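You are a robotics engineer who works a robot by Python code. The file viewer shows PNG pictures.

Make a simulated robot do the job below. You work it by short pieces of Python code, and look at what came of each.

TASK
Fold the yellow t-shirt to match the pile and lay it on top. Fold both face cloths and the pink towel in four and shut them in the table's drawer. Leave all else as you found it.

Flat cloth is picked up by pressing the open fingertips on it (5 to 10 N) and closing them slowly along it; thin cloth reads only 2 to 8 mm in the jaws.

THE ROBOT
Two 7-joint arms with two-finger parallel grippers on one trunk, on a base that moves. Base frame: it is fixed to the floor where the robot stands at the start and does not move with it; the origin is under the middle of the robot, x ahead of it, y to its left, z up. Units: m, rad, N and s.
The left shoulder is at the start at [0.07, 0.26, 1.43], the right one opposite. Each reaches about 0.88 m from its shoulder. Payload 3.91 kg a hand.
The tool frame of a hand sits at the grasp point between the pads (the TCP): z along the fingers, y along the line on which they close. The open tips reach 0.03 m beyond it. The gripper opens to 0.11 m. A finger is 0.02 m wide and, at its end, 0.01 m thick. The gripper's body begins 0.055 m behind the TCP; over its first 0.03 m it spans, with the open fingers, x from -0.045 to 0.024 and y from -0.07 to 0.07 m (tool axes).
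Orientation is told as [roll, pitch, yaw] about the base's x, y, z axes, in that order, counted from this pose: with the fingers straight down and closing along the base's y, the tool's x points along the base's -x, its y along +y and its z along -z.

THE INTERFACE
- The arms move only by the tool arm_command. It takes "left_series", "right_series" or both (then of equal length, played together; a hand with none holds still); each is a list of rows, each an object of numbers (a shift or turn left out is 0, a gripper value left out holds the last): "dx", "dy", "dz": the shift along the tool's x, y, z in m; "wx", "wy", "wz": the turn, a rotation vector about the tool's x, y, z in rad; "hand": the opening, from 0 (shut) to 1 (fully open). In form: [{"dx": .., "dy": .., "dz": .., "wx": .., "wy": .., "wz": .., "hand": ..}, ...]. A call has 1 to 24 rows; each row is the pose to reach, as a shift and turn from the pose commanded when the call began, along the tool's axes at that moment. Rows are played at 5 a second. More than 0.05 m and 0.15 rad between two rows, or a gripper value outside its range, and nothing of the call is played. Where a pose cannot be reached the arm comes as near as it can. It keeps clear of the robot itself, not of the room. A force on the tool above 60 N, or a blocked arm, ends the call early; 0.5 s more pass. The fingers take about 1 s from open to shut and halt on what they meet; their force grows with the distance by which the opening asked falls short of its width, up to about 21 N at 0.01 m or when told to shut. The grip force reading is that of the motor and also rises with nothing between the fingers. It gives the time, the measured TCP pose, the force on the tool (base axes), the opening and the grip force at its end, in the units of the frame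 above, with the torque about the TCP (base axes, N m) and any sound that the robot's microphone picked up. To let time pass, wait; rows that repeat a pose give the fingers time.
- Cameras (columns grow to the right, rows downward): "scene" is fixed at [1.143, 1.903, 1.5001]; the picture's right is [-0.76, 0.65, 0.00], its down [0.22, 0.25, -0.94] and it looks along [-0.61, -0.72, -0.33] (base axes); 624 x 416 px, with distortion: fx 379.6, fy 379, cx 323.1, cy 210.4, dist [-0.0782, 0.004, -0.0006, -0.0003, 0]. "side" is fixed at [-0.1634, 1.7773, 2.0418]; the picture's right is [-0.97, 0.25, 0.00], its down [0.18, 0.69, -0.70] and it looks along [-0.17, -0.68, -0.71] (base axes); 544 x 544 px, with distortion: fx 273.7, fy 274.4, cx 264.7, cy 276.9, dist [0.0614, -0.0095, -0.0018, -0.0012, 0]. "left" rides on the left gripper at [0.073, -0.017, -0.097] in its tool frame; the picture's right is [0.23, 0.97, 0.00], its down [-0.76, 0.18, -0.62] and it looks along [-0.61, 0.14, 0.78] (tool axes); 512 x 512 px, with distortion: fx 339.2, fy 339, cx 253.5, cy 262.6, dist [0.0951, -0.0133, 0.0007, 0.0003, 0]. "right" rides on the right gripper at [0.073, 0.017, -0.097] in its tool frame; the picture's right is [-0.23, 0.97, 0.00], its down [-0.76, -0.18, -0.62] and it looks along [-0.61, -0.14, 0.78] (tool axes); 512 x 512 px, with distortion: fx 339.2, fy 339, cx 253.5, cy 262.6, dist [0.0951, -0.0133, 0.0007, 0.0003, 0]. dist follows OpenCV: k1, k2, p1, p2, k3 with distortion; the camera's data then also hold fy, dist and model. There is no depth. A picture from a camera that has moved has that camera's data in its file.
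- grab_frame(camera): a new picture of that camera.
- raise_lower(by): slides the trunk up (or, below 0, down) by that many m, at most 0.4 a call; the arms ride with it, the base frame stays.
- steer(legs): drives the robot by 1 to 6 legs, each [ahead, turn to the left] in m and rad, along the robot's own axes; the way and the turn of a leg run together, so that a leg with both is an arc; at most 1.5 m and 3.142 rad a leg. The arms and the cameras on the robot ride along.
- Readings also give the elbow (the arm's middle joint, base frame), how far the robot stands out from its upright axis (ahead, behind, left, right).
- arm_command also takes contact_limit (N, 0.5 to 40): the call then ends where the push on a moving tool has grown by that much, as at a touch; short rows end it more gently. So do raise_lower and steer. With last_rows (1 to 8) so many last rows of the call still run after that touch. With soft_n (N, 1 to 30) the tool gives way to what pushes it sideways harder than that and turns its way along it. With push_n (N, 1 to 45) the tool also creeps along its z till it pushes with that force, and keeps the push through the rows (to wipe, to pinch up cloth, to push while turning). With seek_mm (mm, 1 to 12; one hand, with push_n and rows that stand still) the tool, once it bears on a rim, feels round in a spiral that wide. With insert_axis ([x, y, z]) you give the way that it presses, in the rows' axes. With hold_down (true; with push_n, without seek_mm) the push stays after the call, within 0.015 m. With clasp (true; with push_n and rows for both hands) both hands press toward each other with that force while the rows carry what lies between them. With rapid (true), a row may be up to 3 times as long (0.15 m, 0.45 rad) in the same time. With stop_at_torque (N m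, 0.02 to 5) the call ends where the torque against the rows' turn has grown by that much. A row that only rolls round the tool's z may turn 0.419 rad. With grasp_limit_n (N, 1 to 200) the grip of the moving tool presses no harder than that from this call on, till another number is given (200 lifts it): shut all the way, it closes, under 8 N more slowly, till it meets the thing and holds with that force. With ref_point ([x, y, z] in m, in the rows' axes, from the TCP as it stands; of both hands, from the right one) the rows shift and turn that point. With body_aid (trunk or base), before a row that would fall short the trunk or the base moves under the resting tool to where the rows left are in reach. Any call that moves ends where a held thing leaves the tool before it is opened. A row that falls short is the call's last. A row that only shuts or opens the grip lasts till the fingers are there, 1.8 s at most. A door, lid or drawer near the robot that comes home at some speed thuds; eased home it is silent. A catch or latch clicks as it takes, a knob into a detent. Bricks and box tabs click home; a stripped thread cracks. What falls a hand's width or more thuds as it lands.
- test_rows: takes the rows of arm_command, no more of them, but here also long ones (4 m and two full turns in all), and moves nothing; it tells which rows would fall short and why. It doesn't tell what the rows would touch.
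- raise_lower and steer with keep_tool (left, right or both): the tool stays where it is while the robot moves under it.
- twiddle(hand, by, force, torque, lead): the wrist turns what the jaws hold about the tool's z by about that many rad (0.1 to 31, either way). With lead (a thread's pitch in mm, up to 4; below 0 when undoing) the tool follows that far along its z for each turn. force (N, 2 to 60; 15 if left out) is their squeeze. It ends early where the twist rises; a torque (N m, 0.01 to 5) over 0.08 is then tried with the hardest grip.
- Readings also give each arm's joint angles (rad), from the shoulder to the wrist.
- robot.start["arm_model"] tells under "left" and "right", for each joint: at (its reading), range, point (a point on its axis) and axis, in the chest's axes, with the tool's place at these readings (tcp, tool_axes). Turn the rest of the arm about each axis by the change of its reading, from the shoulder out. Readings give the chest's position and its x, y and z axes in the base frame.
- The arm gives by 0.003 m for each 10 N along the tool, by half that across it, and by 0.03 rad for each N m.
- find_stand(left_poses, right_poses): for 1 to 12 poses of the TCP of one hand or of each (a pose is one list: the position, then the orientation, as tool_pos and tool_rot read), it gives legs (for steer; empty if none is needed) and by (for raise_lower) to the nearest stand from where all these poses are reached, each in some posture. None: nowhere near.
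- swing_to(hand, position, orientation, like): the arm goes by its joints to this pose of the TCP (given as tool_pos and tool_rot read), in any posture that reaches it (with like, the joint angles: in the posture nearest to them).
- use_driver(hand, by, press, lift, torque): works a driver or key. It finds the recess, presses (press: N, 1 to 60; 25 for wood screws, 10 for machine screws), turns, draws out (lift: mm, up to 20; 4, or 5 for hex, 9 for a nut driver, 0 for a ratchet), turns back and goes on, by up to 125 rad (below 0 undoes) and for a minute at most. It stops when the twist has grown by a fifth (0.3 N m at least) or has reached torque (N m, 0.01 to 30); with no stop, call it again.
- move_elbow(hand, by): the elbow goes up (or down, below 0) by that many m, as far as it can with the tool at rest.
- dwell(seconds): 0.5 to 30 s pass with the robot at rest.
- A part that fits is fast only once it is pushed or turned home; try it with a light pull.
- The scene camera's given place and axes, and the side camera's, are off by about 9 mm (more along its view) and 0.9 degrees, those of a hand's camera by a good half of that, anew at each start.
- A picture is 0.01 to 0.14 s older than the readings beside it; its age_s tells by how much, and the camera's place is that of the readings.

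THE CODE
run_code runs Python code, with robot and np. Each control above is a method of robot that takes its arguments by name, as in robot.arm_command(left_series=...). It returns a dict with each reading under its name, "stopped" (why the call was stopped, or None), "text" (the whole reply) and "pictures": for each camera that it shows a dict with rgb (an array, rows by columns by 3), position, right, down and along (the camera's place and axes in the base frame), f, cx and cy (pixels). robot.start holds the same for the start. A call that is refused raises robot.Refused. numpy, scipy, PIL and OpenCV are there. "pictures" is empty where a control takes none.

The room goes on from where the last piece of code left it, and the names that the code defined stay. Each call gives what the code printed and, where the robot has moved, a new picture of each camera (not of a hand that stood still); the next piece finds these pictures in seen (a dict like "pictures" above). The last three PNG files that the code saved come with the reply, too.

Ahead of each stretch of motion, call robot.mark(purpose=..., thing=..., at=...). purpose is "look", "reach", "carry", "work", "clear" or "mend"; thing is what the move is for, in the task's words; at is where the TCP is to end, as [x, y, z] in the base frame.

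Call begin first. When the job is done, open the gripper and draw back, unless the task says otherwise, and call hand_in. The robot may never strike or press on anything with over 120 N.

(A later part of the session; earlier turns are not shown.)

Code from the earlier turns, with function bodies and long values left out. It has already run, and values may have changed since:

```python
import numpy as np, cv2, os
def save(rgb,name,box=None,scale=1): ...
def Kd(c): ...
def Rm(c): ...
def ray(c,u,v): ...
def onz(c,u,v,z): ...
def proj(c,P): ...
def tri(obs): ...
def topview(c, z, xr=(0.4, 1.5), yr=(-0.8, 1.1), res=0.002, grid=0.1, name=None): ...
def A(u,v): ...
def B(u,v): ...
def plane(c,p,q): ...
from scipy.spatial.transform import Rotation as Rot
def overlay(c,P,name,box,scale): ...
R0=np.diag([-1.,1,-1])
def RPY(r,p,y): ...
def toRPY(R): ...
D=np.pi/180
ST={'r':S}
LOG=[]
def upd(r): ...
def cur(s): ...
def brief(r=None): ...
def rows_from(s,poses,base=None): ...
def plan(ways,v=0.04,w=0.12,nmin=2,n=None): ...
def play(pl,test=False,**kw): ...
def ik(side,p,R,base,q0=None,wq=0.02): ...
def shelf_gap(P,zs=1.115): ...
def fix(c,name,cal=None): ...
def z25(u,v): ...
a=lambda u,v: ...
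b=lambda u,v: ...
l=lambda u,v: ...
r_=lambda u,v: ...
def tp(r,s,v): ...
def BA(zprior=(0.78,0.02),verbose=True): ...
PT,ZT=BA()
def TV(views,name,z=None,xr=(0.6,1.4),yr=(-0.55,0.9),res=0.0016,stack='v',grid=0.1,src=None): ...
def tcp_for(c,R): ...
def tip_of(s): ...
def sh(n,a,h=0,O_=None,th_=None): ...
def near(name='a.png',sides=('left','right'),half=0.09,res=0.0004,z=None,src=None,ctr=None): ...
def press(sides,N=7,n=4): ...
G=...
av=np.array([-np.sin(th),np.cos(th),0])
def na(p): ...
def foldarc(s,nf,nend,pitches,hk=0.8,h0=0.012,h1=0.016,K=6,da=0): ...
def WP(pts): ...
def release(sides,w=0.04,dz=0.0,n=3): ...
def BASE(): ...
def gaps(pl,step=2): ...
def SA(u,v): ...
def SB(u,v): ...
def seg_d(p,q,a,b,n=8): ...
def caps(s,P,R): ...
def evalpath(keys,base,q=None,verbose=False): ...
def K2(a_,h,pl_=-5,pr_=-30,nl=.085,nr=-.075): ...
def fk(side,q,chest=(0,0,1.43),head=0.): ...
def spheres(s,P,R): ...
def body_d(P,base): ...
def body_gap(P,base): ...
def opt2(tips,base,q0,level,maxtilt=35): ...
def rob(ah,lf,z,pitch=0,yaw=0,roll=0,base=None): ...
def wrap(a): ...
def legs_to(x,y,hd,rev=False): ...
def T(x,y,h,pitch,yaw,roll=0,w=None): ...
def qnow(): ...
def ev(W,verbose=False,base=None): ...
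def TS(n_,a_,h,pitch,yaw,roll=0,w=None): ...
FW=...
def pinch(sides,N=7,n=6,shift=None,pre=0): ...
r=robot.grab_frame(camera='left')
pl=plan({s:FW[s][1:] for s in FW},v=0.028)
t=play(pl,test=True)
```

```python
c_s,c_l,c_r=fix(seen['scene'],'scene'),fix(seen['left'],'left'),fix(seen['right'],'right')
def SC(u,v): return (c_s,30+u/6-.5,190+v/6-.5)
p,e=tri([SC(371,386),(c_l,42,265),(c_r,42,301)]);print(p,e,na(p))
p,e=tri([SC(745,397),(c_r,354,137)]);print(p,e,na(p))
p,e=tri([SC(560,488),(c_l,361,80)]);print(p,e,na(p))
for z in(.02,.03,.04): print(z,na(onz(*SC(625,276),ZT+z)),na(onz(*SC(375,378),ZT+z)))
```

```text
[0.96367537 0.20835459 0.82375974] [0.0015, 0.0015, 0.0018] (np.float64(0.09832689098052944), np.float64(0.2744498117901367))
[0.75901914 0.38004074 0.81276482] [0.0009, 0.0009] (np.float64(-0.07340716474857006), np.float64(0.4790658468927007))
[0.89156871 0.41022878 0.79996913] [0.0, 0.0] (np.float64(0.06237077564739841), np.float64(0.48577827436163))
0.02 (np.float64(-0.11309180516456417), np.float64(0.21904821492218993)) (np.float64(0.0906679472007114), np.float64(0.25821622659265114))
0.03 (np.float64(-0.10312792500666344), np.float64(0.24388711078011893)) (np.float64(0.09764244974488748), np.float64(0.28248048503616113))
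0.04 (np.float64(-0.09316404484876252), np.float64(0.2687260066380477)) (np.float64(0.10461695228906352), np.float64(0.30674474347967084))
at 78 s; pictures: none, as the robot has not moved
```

```python
robot.mark(purpose='clear',thing='yellow t-shirt',at=list(sh(.08,.3,.13)))
pL,RL=cur('left');pR,RR=cur('right')
W={'left':[(pL+[0,0,.035],RL,None),TS(.083,.285,.085,-8,10,w=.055)],'right':[(pR+[-.008,0,.035],RR,None),TS(-.075,.26,.09,-30,10,w=.055)]}
print(ev(W,True));pl=plan(W,v=0.03);t=play(pl,test=True)
if 'every row' in t['text']:
    release(['left','right'],0.04,-0.006)
    robot.mark(purpose='reach',thing='yellow t-shirt',at=list(W['left'][-1][0]))
    play(plan(W,v=0.03));brief();g=G()
    TV(['scene','left','right'],'a.png',z=ZT+.02,xr=(0.7,1.02),yr=(0.08,0.48),res=0.0008,src=g,grid=0.05,stack='h')
    save(g['scene']['rgb'],'b.png',(30,190,200,310),6)
```

```text
left [0.912 0.371 0.899] 0.0 [-0.33  0.07 -0.05  2.2   0.04 -1.52  0.13] [0.61 0.58 1.02]
   right [0.758 0.334 0.896] 0.0 [ 0.34  0.03 -1.71  1.8   0.38 -1.23  0.42] [0.51 0.02 1.03]
   arms 0.058
   left [0.95  0.217 0.916] 0.0 [ 0.21  0.09 -0.5   1.8   0.16 -1.89  1.06] [0.77 0.47 1.02]
   right [0.788 0.163 0.921] 0.0 [ 0.03  0.11 -0.95  1.99  0.17 -1.41  0.06] [0.41 0.04 1.01]
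   arms 0.056
{'err': 0.0, 'arms': 0.056, 'body': 0.029, 'shelf': 0.092, 'q6': -1.895, 'q4': 1.795}
every row is in reach
t 82.8 stopped None base [0.4769, 0.3286, -0.561] chest z 1.3851
  left [0.9495 0.2164 0.9164] [ 0.1 -8.2  9.8] F [-0.6, -0.3, -0.1] w 0.0542 g 0.1 elb [0.767, 0.467, 1.02]
  right [0.7876 0.1629 0.9206] [  0.1 -29.9   9.9] F [0.3, 0.5, 0.2] w 0.0544 g 0.1 elb [0.414, 0.038, 1.007]
at 83 s; pictures: scene, right, left, side, a.png, b.png
```

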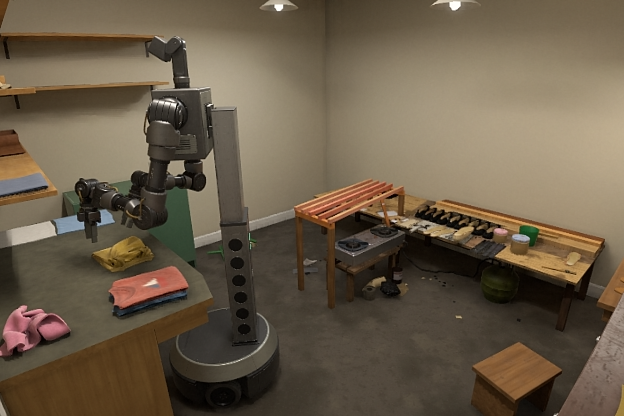

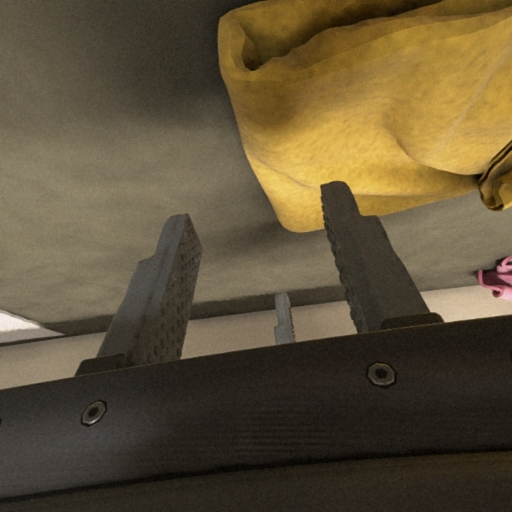

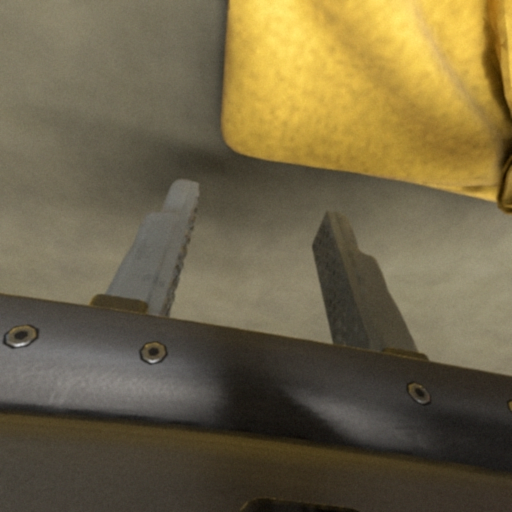

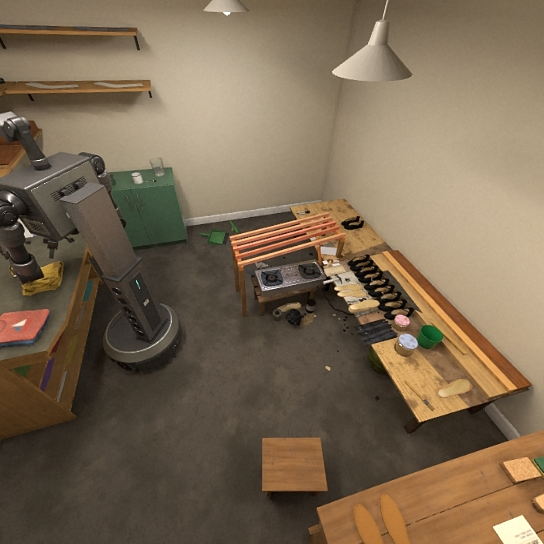

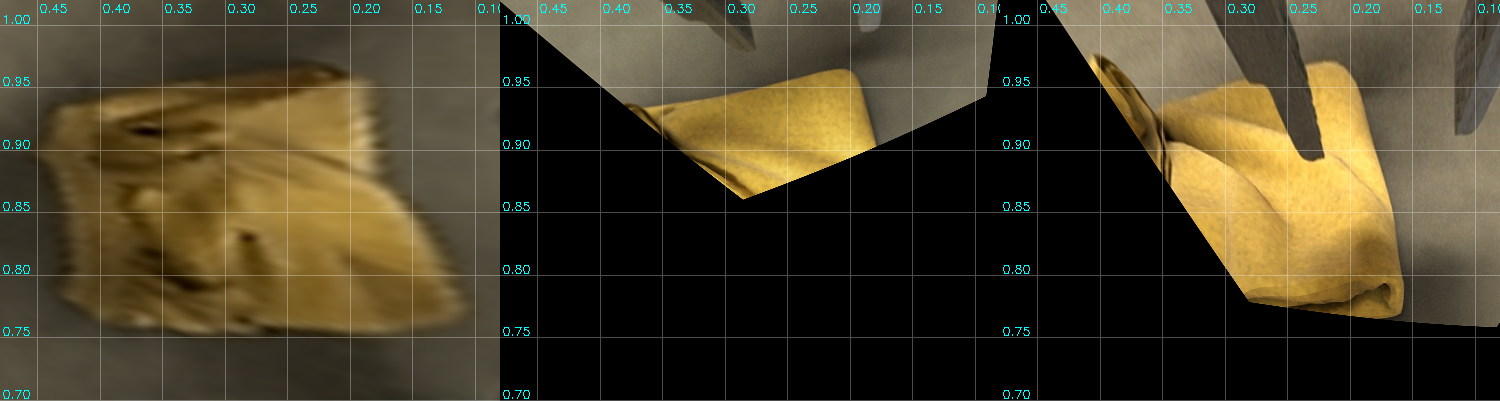

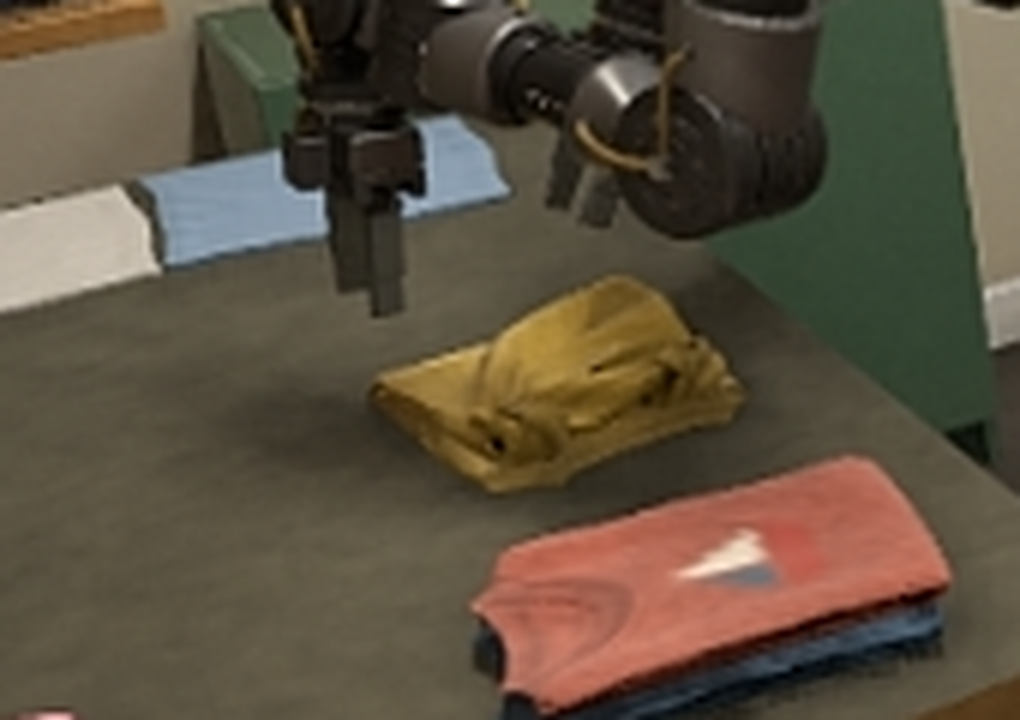

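```python
print(tri([(fix(g['left'],'left'),226,145),(fix(g['right'],'right'),291,230)]))
W={'left':[TS(.079,.271,.04,-8,10),TS(.079,.268,.011,-8,10)],'right':[TS(-.078,.264,.045,-30,10),TS(-.078,.265,.013,-30,10)]}
play(plan(W,v=0.025));press(['left','right'],n=6);brief()
```

```text
(array([0.96327078, 0.20141037, 0.82100637]), [0.0025, 0.0025])
press: None [('left', array([0.9457, 0.1989, 0.8082]), [-0.5, -0.7, 5.7]), ('right', array([0.7938, 0.1683, 0.8095]), [-0.3, 0.5, 2.6])]
t 86.5 stopped None base [0.4769, 0.3286, -0.561] chest z 1.3852
  left [0.9489 0.1993 0.839 ] [ 0.2 -8.1 10.1] F [-0.5, -0.7, 5.7] w 0.0541 g 0.0 elb [0.761, 0.459, 1.019]
  right [0.7859 0.1668 0.8395] [  0.2 -29.9   9.9] F [-0.3, 0.5, 2.6] w 0.0544 g 0.2 elb [0.399, 0.049, 1.006]
at 87 s; pictures: scene, right, left, side
```

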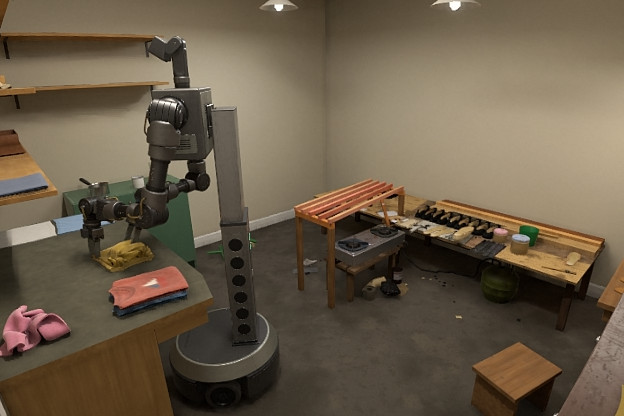

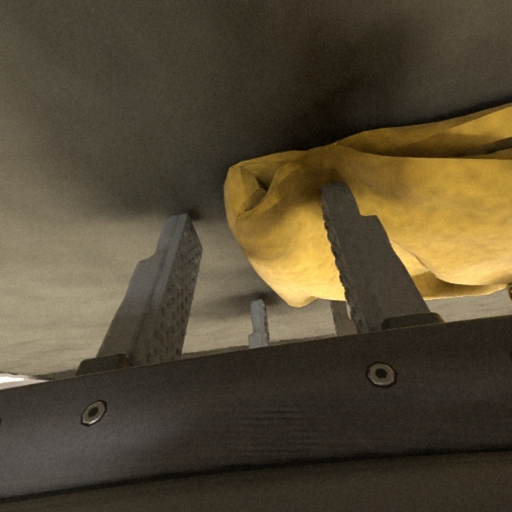

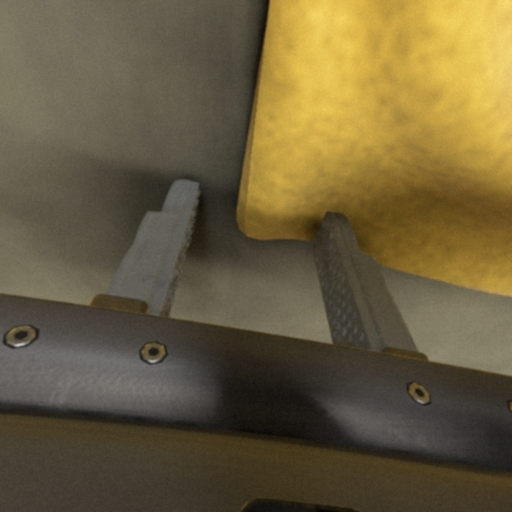

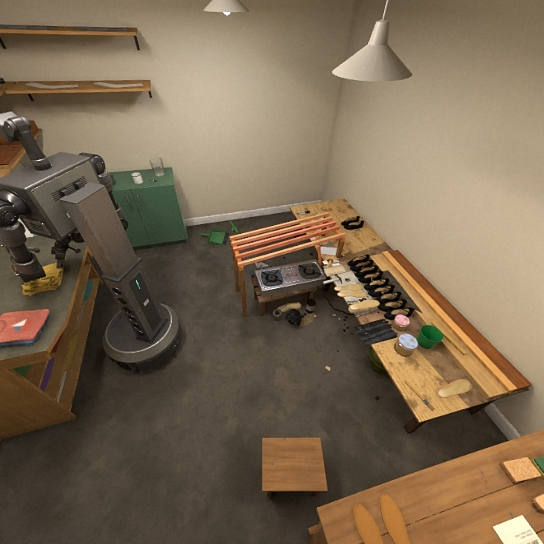

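```python
pinch(['left','right'],pre=2,shift={'left':0.012*av,'right':0.012*av});brief()
```

```text
pinch: None [('left', array([0.9437, 0.2087, 0.8083]), [-1.0, -3.2, 6.6], 0.0074, 8.1), ('right', array([0.794 , 0.1793, 0.8073]), [-1.1, -1.2, 8.4], 0.0076, 13.2)]
t 88.8 stopped None base [0.4769, 0.3285, -0.561] chest z 1.3852
  left [0.9469 0.2094 0.8391] [-0.2 -8.3  9.9] F [-1.0, -3.2, 6.6] w 0.0074 g 8.1 elb [0.757, 0.47, 1.017]
  right [0.786  0.1779 0.8373] [  0.  -30.2  10. ] F [-1.1, -1.2, 8.4] w 0.0076 g 13.2 elb [0.404, 0.049, 1.006]
at 89 s; pictures: scene, right, left, side
```

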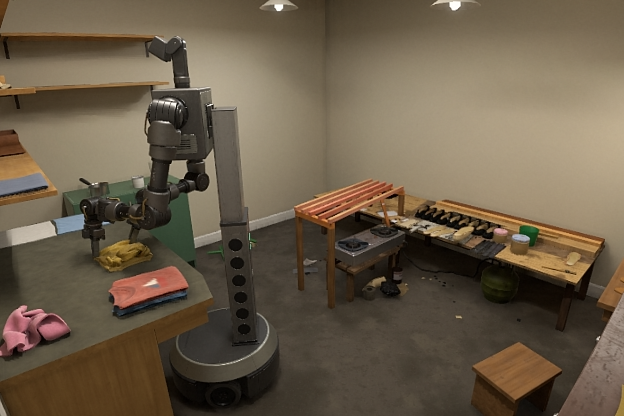

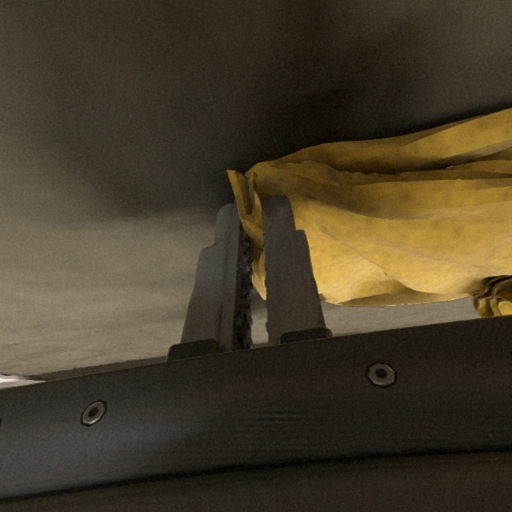

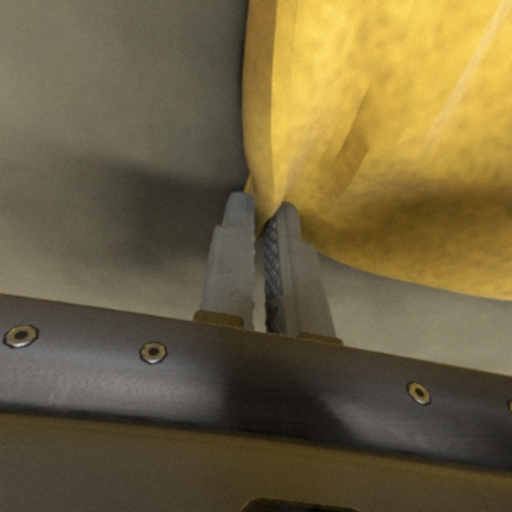

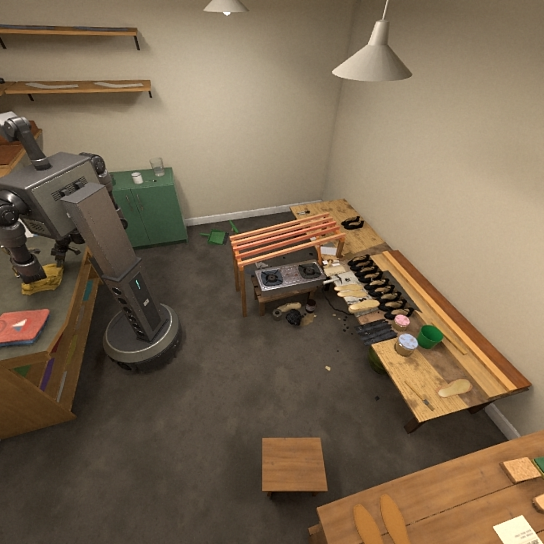

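```python
def PAIR(x,y,z,psi,beta,pl_,pr_,half=0.0765,w=None):
    n_=np.array([np.cos(psi*D),np.sin(psi*D),0]);out={}
    for s,sg,pt in(('left',1,pl_),('right',-1,pr_)):
        R=Rot.from_euler('z',psi*D).as_matrix()@Rot.from_euler('x',-beta*D).as_matrix()@Rot.from_euler('y',pt*D).as_matrix()@R0
        out[s]=(tcp_for(np.array([x,y,z])+sg*half*n_,R),R,w)
    return out
def WW(*ps): return {s:[p[s] for p in ps] for s in ps[0]}
print((tip_of('left')+tip_of('right'))/2,np.linalg.norm(tip_of('left')-tip_of('right')))
b=BASE()
for pl_,pr_,be in[(-22,-38,10),(-25,-40,20),(-20,-35,25),(-30,-42,10)]:
    W=WW(PAIR(.862,.23,.88,10,be/3,-12,-32),PAIR(.862,.25,1.0,10,be*.7,(pl_-12)/2,(pr_-32)/2),PAIR(.862,.22,1.115,12,be,pl_,pr_))
    print(pl_,pr_,be,ev(W,base=(b[0],b[1],b[2],1.43)))
for hd in(25,35,45):
    W=WW(PAIR(.99,.648,1.10,85.5,20,-20,-35),PAIR(.88,.656,.985,85.5,28,-12,-30),PAIR(.762,.665,.862,85.5,35,-8,-28))
    print(hd,ev(W,True,base=(b[0],b[1],hd*D,1.43)))
```

```text
[0.868864   0.19401923 0.80782421] 0.152492701999932
-22 -38 10 {'err': 0.051, 'arms': -0.003, 'body': -0.032, 'shelf': 0.117, 'q6': -1.987, 'q4': 1.781}
-25 -40 20 {'err': 0.015, 'arms': -0.007, 'body': -0.033, 'shelf': 0.12, 'q6': -1.987, 'q4': 1.749}
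-20 -35 25 {'err': 0.032, 'arms': 0.028, 'body': 0.022, 'shelf': 0.052, 'q6': -1.987, 'q4': 1.728}
-30 -42 10 {'err': 0.045, 'arms': -0.005, 'body': -0.032, 'shelf': 0.118, 'q6': -1.987, 'q4': 1.781}
   left [0.985 0.722 1.129] 0.0 [ 0.66  0.08 -0.57  1.65  0.17 -1.85  1.46] [0.65 0.71 1.15]
   right [0.973 0.562 1.127] 0.0 [ 0.31 -0.3  -0.32  1.89 -0.06 -1.61 -0.77] [0.72 0.29 1.1 ]
   arms 0.036
   left [0.872 0.735 1.012] 0.0 [ 0.15  0.03 -0.2   1.92  0.12 -1.53  1.19] [0.5  0.63 1.06]
   right [0.859 0.573 1.011] 0.0 [ 0.52  0.12 -1.38  1.81  0.47 -1.42 -0.21] [0.83 0.19 1.1 ]
   arms 0.043
   left [0.751 0.744 0.887] 0.0 [-0.21  0.09  0.14  1.84 -0.58 -0.95  1.61] [0.37 0.6  1.06]
   right [0.738 0.583 0.887] 0.0 [ 0.54 -0.13 -2.05  1.35  0.92 -1.33 -0.04] [0.78 0.27 1.1 ]
   arms 0.047
25 {'err': 0.0, 'arms': 0.036, 'body': -0.024, 'shelf': 0.083, 'q6': -1.847, 'q4': 1.355}
   left [0.985 0.722 1.129] 0.0 [ 0.74 -0.1  -0.67  1.44  0.19 -1.74  1.41] [0.64 0.69 1.17]
   right [0.973 0.562 1.127] 0.0 [ 0.27 -0.16 -0.28  2.05  0.15 -1.67 -0.86] [0.75 0.28 1.08]
   arms 0.036
   left [0.872 0.735 1.012] 0.0 [ 0.25 -0.05 -0.35  1.76  0.08 -1.49  1.21] [0.5  0.63 1.07]
   right [0.859 0.573 1.011] 0.0 [ 0.64  0.3  -1.51  1.94  0.46 -1.51  0.08] [0.91 0.21 1.13]
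   arms 0.043
   left [0.751 0.744 0.887] 0.0 [-0.09 -0.01  0.05  1.74 -0.55 -1.01  1.43] [0.38 0.57 1.05]
   right [0.738 0.583 0.887] 0.0 [ 0.72 -0.05 -2.18  1.51  0.68 -1.53  0.48] [0.85 0.32 1.14]
   arms 0.047
35 {'err': 0.0, 'arms': 0.036, 'body': 0.002, 'shelf': 0.083, 'q6': -1.741, 'q4': 1.436}
   left [0.985 0.722 1.129] 0.0 [ 0.8  -0.3  -0.72  1.19  0.19 -1.61  1.36] [0.62 0.66 1.2 ]
   right [0.973 0.562 1.127] 0.0 [ 0.22  0.03 -0.28  2.2   0.41 -1.73 -0.9 ] [0.79 0.27 1.07]
   arms 0.036
   left [0.872 0.735 1.012] 0.0 [ 0.34 -0.15 -0.47  1.58  0.05 -1.43  1.2 ] [0.5  0.61 1.09]
   right [0.859 0.573 1.011] 0.0 [ 0.69  0.48 -1.56  2.08  0.22 -1.58  0.5 ] [0.97 0.24 1.16]
   arms 0.043
   left [0.751 0.744 0.887] 0.0 [ 0.01 -0.09 -0.07  1.61 -0.47 -1.04  1.27] [0.39 0.56 1.05]
   right [0.738 0.583 0.887] 0.0 [ 0.78  0.07 -2.14  1.64  0.3  -1.64  0.94] [0.89 0.37 1.15]
   arms 0.047
45 {'err': 0.0, 'arms': 0.036, 'body': 0.002, 'shelf': 0.026, 'q6': -1.726, 'q4': 1.195}
at 89 s; pictures: none, as the robot has not moved
```

```python
def RP(ah,lf,z,psi,beta,pl_,pr_,base):
    p,_=rob(ah,lf,z,base=base);return PAIR(p[0],p[1],z,psi+base[2]/D,beta,pl_,pr_)
bb=(b[0],b[1],b[2],1.43)
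for ah,lf,psi,be,pl_,pr_ in[(.45,0,70,30,-5,-25),(.47,0,65,35,-10,-30),(.48,0,60,35,-15,-33),(.47,-.03,75,35,0,-25),(.49,-.02,55,30,-20,-37),(.47,0,85,40,8,-18)]:
    top=RP(ah,lf,1.105,psi,be,pl_,pr_,bb)
    W=WW(PAIR(.868,.215,.87,10,5,-10,-30),RP((ah+.41)/2,.08,.99,(psi+42)/2,be*.6,(pl_-10)/2,(pr_-30)/2,bb),top)
    r1=ev(W,base=bb)
    b2=(b[0],b[1],0*D,1.43);t2=RP(ah,lf,1.105,psi,be,pl_,pr_,b2)
    print(ah,lf,psi,be,pl_,pr_,r1,'max r',max(np.hypot(*(t2[s][0][:2]-b[:2])) for s in t2).round(3))
    pl=plan(W);play(pl,test=True,)
```

```text
0.45 0 70 30 -5 -25 {'err': 0.0, 'arms': 0.046, 'body': 0.038, 'shelf': 0.095, 'q6': -1.983, 'q4': 1.732} max r 0.469
left hand would fall short: row 9, 10, 11, 12 (row 9: joint 6 at its end (1 is at the shoulder); short by 0.007 m and 0.017 rad; another posture of the arm reaches the last pose; with body_aid the robot looks for a place from which the rows are in reach)
0.47 0 65 35 -10 -30 {'err': 0.0, 'arms': 0.047, 'body': 0.043, 'shelf': 0.092, 'q6': -1.857, 'q4': 1.732} max r 0.494
every row is in reach
0.48 0 60 35 -15 -33 {'err': 0.0, 'arms': 0.042, 'body': 0.043, 'shelf': 0.092, 'q6': -1.832, 'q4': 1.732} max r 0.508
every row is in reach
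0.47 -0.03 75 35 0 -25 {'err': 0.0, 'arms': 0.048, 'body': 0.035, 'shelf': 0.089, 'q6': -1.858, 'q4': 1.732} max r 0.476
every row is in reach
0.49 -0.02 55 30 -20 -37 {'err': 0.0, 'arms': 0.04, 'body': 0.043, 'shelf': 0.089, 'q6': -1.889, 'q4': 1.732} max r 0.522
every row is in reach
0.47 0 85 40 8 -18 {'err': 0.0, 'arms': 0.048, 'body': 0.027, 'shelf': 0.093, 'q6': -1.746, 'q4': 1.732} max r 0.463
every row is in reach
at 89 s; pictures: scene, side
```

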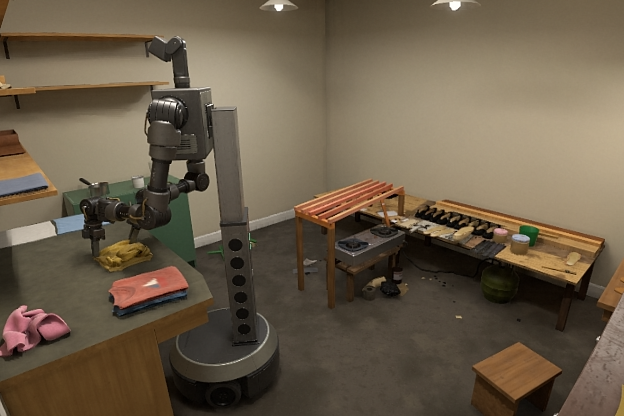

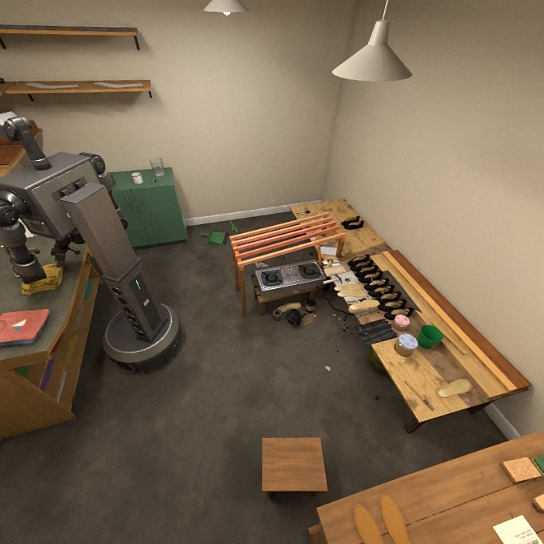

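```python
W=WW(PAIR(.868,.205,.85,10,3,-9,-30),RP(.43,.08,.97,52,20,-10,-30,bb),RP(.47,0,1.068,65,35,-10,-30,bb))
pl=plan(W,v=0.024,w=0.08);pl={s:[(p,R,0.0) for p,R,h in P] for s,P in pl.items()};print(len(pl['left']));t=play(pl,test=True)
if 'every row' in t['text']:
    robot.mark(purpose='carry',thing='yellow t-shirt',at=[0.76,0.665,0.89])
    r=play(pl);brief()
    if not r['stopped']:
        upd(robot.raise_lower(by=0.044));brief()
    g=G('scene');save(g['scene']['rgb'],'b.png',(30,130,220,310),5)
```

```text
16
every row is in reach
  miss left 0.0044 0.01
t 93.1 stopped None base [0.4768, 0.3286, -0.561] chest z 1.3864
  left [0.931  0.1342 1.0899] [-35.   -7.9  38.9] F [-1.0, -2.0, -1.6] w 0.0064 g 6.2 elb [0.829, 0.445, 1.046]
  right [0.7931 0.0456 1.0901] [-38.7 -23.7  51.1] F [0.6, 0.4, -0.1] w 0.0073 g 12.0 elb [0.562, -0.205, 1.18]
t 94.5 stopped None base [0.4769, 0.3286, -0.561] chest z 1.4294
  left [0.9318 0.134  1.1337] [-34.9  -7.8  38.9] F [-0.9, -2.1, -1.8] w 0.0064 g 6.1 elb [0.827, 0.444, 1.089]
  right [0.7937 0.045  1.1336] [-38.7 -23.8  51.1] F [0.8, 0.6, 0.4] w 0.0073 g 12.2 elb [0.562, -0.205, 1.224]
at 95 s; pictures: scene, right, left, side, b.png
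```

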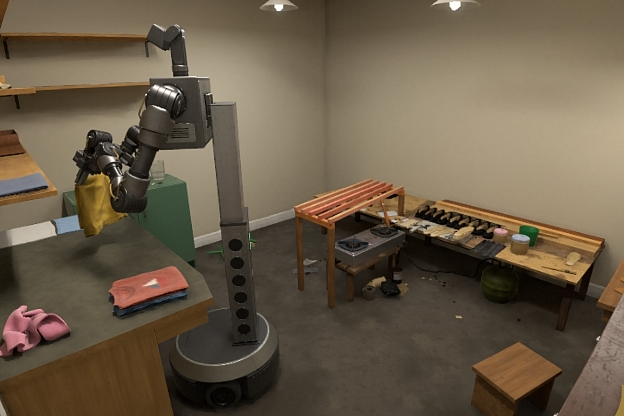

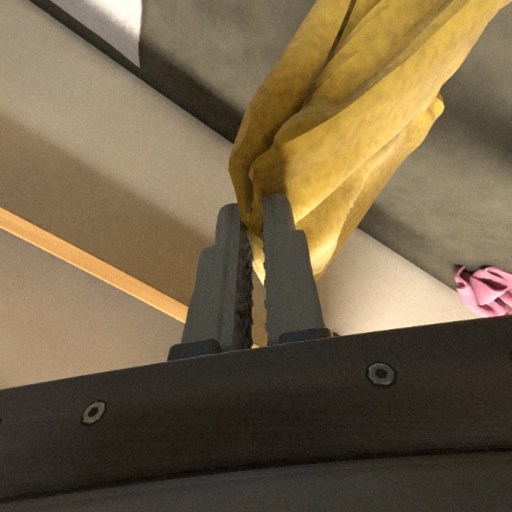

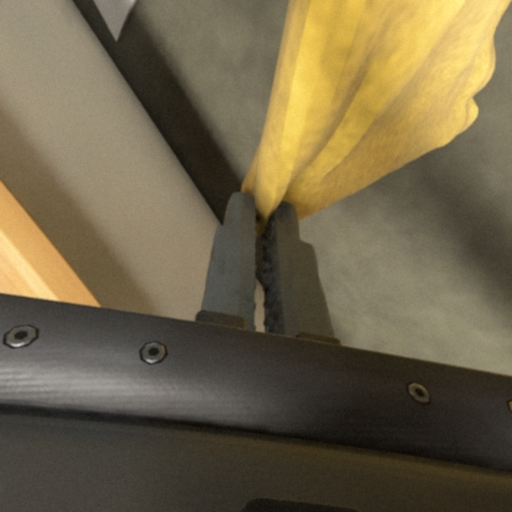

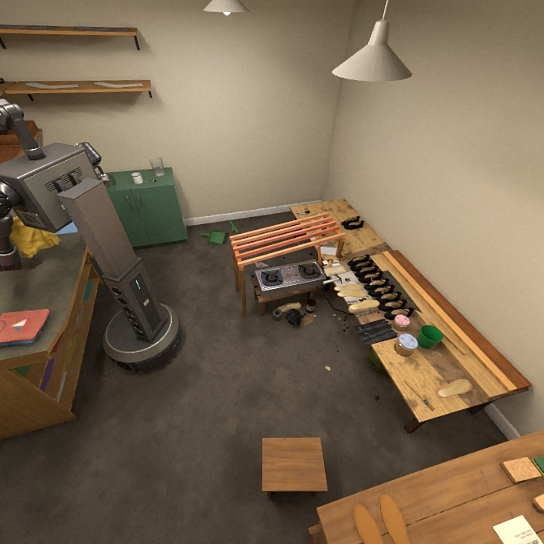

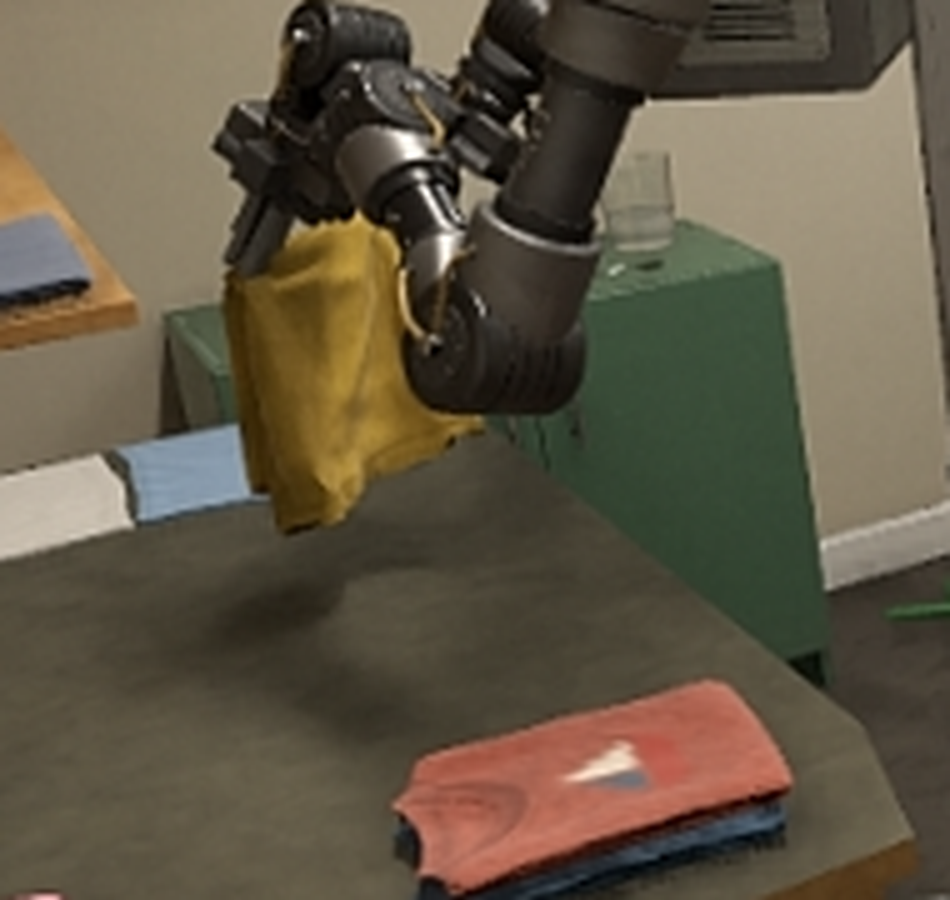

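```python
c_s,c_d=fix(seen['scene'],'scene'),fix(seen['side'],'side')
for uv in[(290,533),(485,430),(255,492),(345,515)]:
    o,r=ray(c_s,30+uv[0]/5-.5,130+uv[1]/5-.5)
    print(uv,[(o+r*(y-o[1])/r[1]).round(3) for y in(0.05,0.12,0.19)])
save(seen['side']['rgb'],'a.png',(0,190,100,290),9)
print(tip_of('left'),tip_of('right'))
```

```text
(290, 533) [array([0.947, 0.05 , 0.847]), array([0.954, 0.12 , 0.872]), array([0.961, 0.19 , 0.897])]
(485, 430) [array([0.766, 0.05 , 0.902]), array([0.78 , 0.12 , 0.924]), array([0.794, 0.19 , 0.947])]
(255, 492) [array([0.966, 0.05 , 0.892]), array([0.973, 0.12 , 0.915]), array([0.98 , 0.19 , 0.938])]
(345, 515) [array([0.899, 0.05 , 0.852]), array([0.908, 0.12 , 0.876]), array([0.917, 0.19 , 0.901])]
[0.93959866 0.1182409  1.10834021] [0.80962375 0.03488144 1.10894135]
at 95 s; pictures: a.png
```

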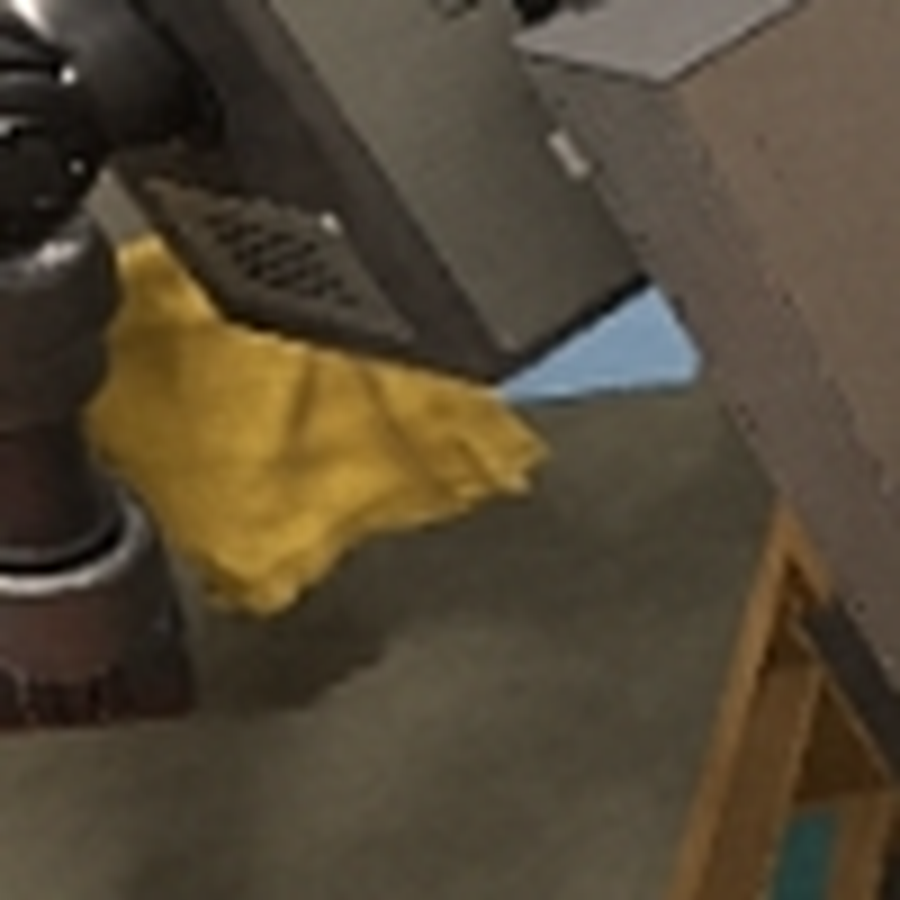

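```python
upd(robot.steer(legs=[[0.0,float(35*D-BASE()[2])]]));brief()
g=G('scene','side');save(g['scene']['rgb'],'a.png',(40,130,260,340),4.5);save(g['side']['rgb'],'b.png',(0,220,120,380),6)
print(tip_of('left'),tip_of('right'))
```

```text
t 99.4 stopped None base [0.4758, 0.323, 0.617] chest z 1.4295
  left [0.8267 0.6737 1.1344] [-35.   -7.8 106.3] F [1.5, -1.5, -1.7] w 0.0061 g 4.7 elb [0.501, 0.696, 1.089]
  right [0.856  0.5126 1.134 ] [-38.8 -23.7 118.6] F [-0.4, 0.8, 0.2] w 0.0071 g 11.8 elb [0.998, 0.203, 1.223]
[0.84429487 0.67484679 1.10907427] [0.87150326 0.52342542 1.10937361]
at 100 s; pictures: scene, right, left, side, a.png, b.png
```

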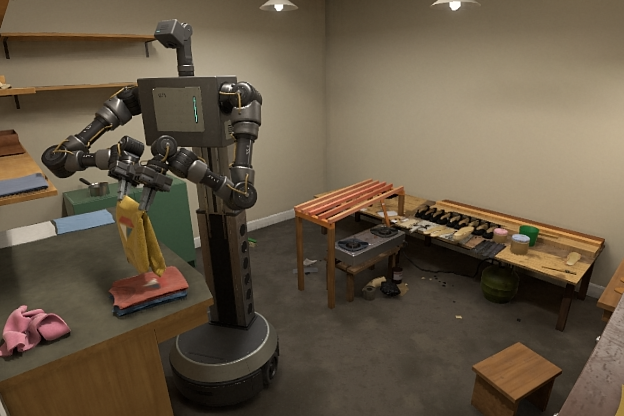

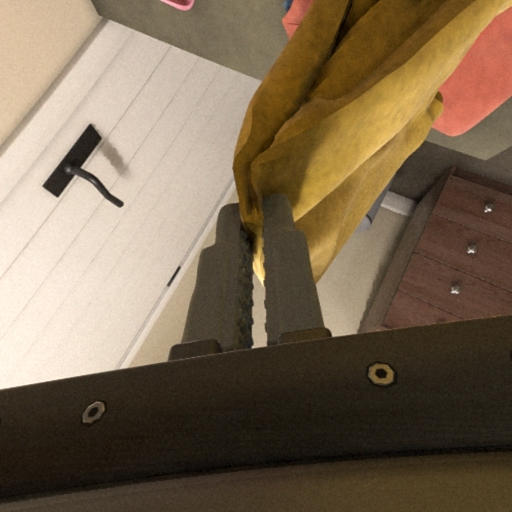

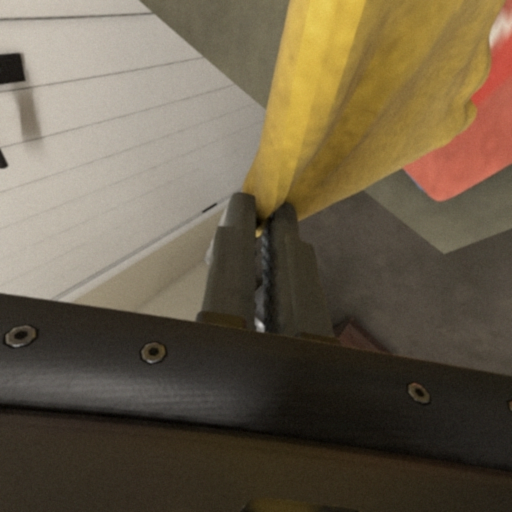

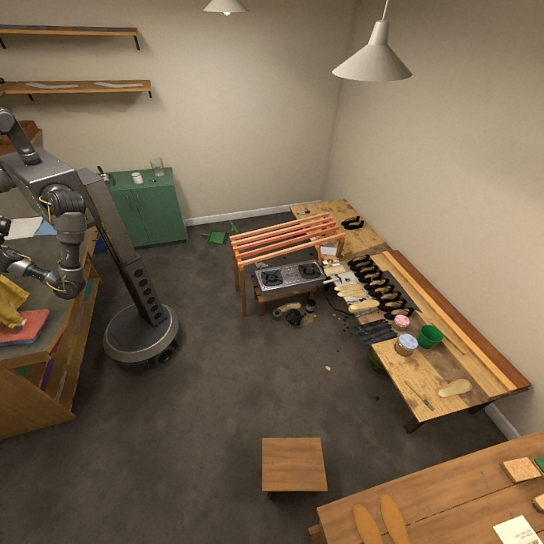

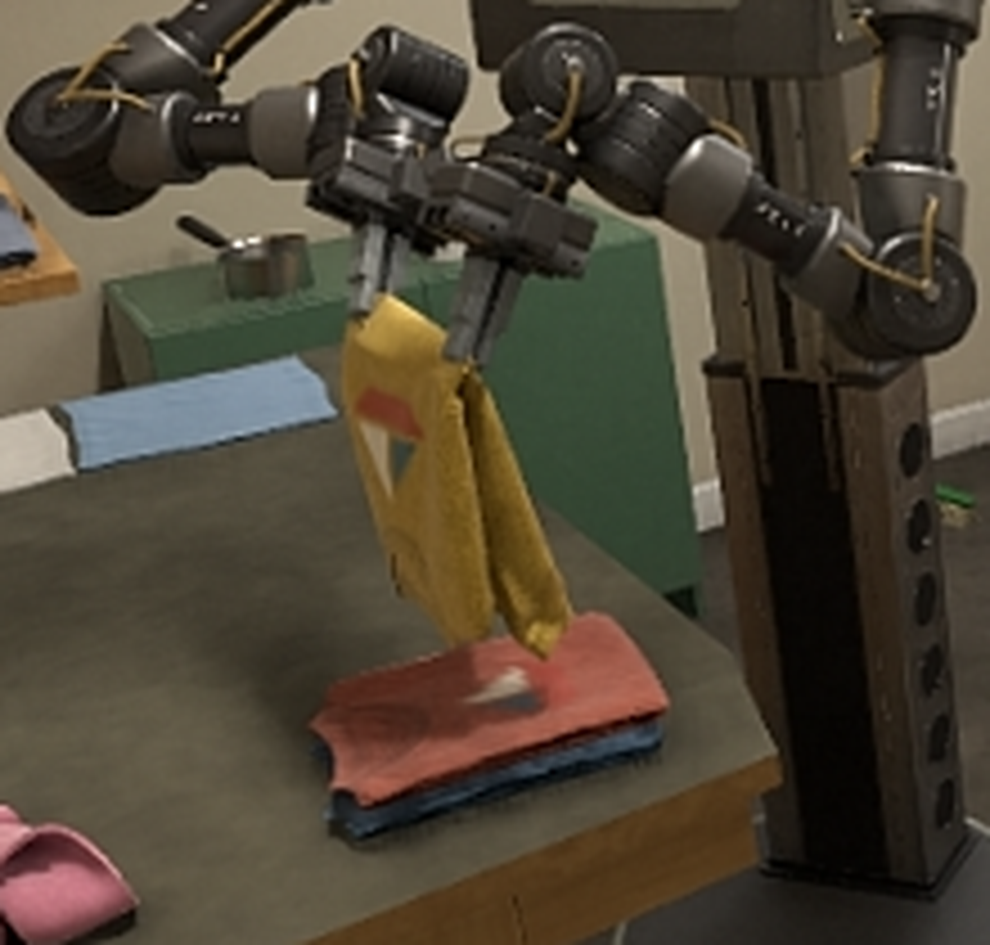

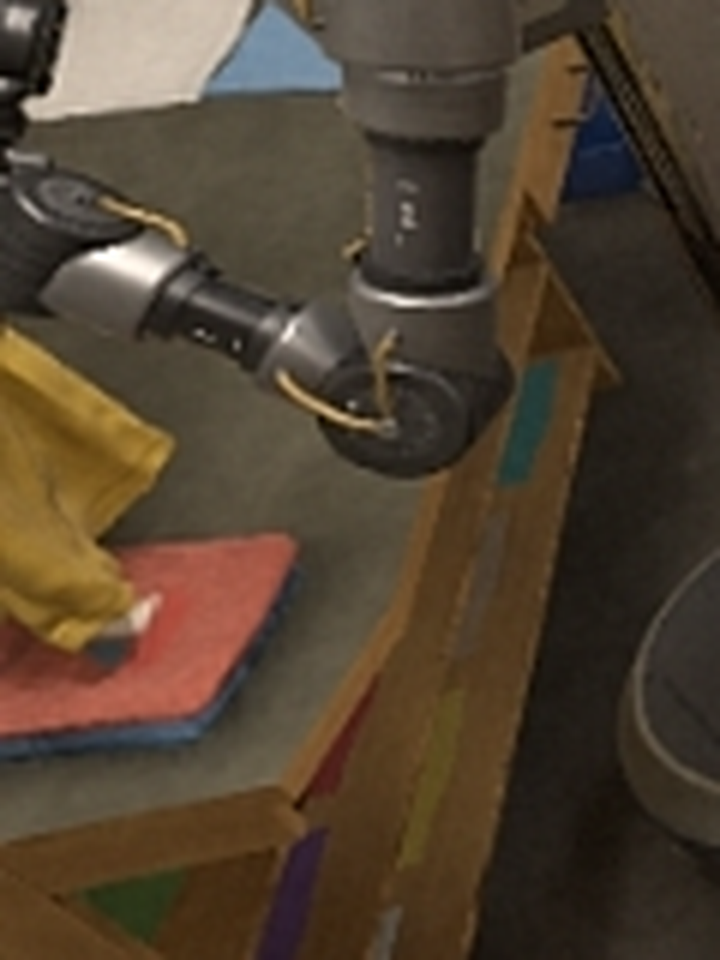

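```python
def trace(pl,s,step=1):
    q=ST['r'][s+'_joint angles']
    for p,R,h in pl[s][::step]+[pl[s][-1]]:
        q,e,ea,J=ik(s,p,R,BASE(),q);print('  ',s,p.round(3),round(e,3),q.round(2),J[3].round(3),'gap',round(shelf_gap(J,1.145),3))
print(ST['r']['right_joint angles'])
W=WW(PAIR(.995,.648,1.105,85.5,18,-18,-35),PAIR(.88,.656,.985,85.5,24,-10,-32),PAIR(.762,.665,.862,85.5,30,-8,-30))
pl=plan(W,v=0.025,w=0.08);trace(pl,'right',2);t=play(pl,test=True)
```

```text
[0.962, 0.466, -1.766, 2.412, 0.637, -1.707, -0.072]
   right [0.871 0.517 1.134] 0.0 [ 0.92  0.47 -1.71  2.38  0.78 -1.69 -0.25] [0.991 0.196 1.213] gap 0.01
   right [0.92  0.533 1.134] 0.0 [ 0.71  0.4  -1.38  2.26  1.18 -1.7  -0.88] [0.947 0.197 1.161] gap 0.051
   right [0.955 0.547 1.134] 0.0 [ 0.63  0.28 -1.12  2.12  1.37 -1.76 -1.23] [0.915 0.222 1.137] gap 0.083
   right [0.975 0.557 1.133] 0.0 [ 0.61  0.21 -0.98  2.02  1.45 -1.8  -1.36] [0.9   0.244 1.131] gap 0.082
   right [0.978 0.563 1.132] 0.0 [ 0.6   0.17 -0.93  1.99  1.45 -1.82 -1.35] [0.894 0.253 1.13 ] gap 0.078
   right [0.96  0.566 1.112] 0.0 [ 0.58  0.17 -1.01  1.99  1.44 -1.74 -1.29] [0.884 0.249 1.122] gap 0.093
   right [0.924 0.568 1.077] 0.0 [ 0.52  0.16 -1.13  1.98  1.45 -1.62 -1.22] [0.863 0.241 1.107] gap 0.129
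   right [0.885 0.57  1.036] 0.0 [ 0.42  0.12 -1.21  1.94  1.45 -1.47 -1.19] [0.826 0.237 1.088] gap 0.171
   right [0.852 0.572 1.003] 0.0 [ 0.32  0.08 -1.23  1.89  1.35 -1.33 -1.11] [0.787 0.227 1.072] gap 0.21
   right [0.822 0.575 0.972] 0.0 [ 0.25  0.05 -1.27  1.81  1.28 -1.21 -1.02] [0.759 0.221 1.064] gap 0.248
   right [0.792 0.577 0.941] 0.0 [ 0.19  0.02 -1.31  1.71  1.23 -1.11 -0.94] [0.734 0.219 1.059] gap 0.272
   right [0.762 0.58  0.91 ] 0.0 [ 0.14 -0.02 -1.35  1.59  1.19 -1.01 -0.85] [0.709 0.22  1.057] gap 0.294
   right [0.74  0.582 0.888] 0.0 [ 0.11 -0.06 -1.38  1.49  1.16 -0.93 -0.79] [0.691 0.224 1.056] gap 0.309
   right [0.74  0.582 0.888] 0.0 [ 0.11 -0.06 -1.38  1.49  1.16 -0.93 -0.79] [0.691 0.224 1.056] gap 0.309
every row is in reach
at 100 s; pictures: scene, side
```

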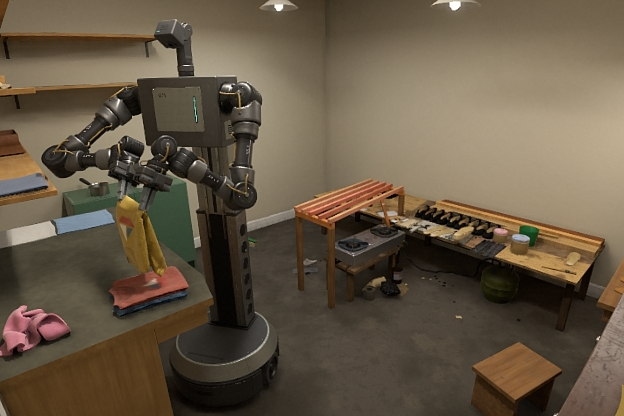

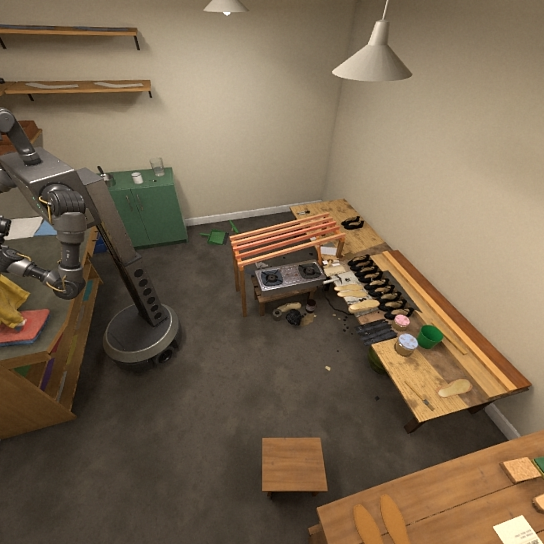

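```python
upd(robot.move_elbow(hand='right',by=-0.11));brief()
if ST['r']['right_elbow'][0]<0.95:
    W=WW(PAIR(1.0,.648,1.105,85.5,18,-18,-35))
    pl=plan(W,v=0.025,w=0.08);pl={s:[(p,R,0.0) for p,R,h in P] for s,P in pl.items()};trace(pl,'right',3);t=play(pl,test=True)
    if 'every row' in t['text']:
        play(pl);brief()
        g=G('scene','side');save(g['scene']['rgb'],'a.png',(20,130,240,340),4.5)
```

```text
t 101.8 stopped None base [0.4758, 0.323, 0.617] chest z 1.4297
  left [0.8264 0.6732 1.1348] [-35.   -7.8 106.3] F [1.4, -1.7, -1.7] w 0.0061 g 5.2 elb [0.501, 0.696, 1.089]
  right [0.8554 0.5121 1.1343] [-38.7 -23.8 118.6] F [-0.5, 0.6, 0.3] w 0.0071 g 12.0 elb [0.894, 0.16, 1.114]
   right [0.863 0.515 1.134] 0.0 [ 0.45  0.38 -1.08  2.39  0.21 -1.72 -0.29] [0.888 0.16  1.111] gap 0.114
   right [0.905 0.531 1.134] 0.0 [ 0.35  0.24 -0.85  2.28  0.48 -1.7  -0.69] [0.842 0.185 1.087] gap 0.154
   right [0.949 0.548 1.133] 0.0 [ 0.33  0.06 -0.61  2.15  0.61 -1.72 -0.98] [0.804 0.233 1.079] gap 0.107
   right [0.984 0.562 1.133] 0.0 [ 0.36 -0.06 -0.44  2.02  0.66 -1.73 -1.12] [0.792 0.275 1.087] gap 0.072
   right [0.984 0.562 1.133] 0.0 [ 0.36 -0.06 -0.44  2.02  0.66 -1.73 -1.12] [0.792 0.275 1.087] gap 0.072
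every row is in reach
t 104.7 stopped None base [0.4758, 0.323, 0.617] chest z 1.4296
  left [0.997 0.723 1.134] [-18.7 -17.1  91.3] F [0.7, -1.8, -1.2] w 0.006 g 5.2 elb [0.652, 0.675, 1.182]
  right [0.9849 0.5617 1.1325] [-21.8 -33.   97.8] F [-0.5, 0.8, 0.3] w 0.0069 g 12.3 elb [0.805, 0.269, 1.089]
at 105 s; pictures: scene, right, left, side, a.png
```

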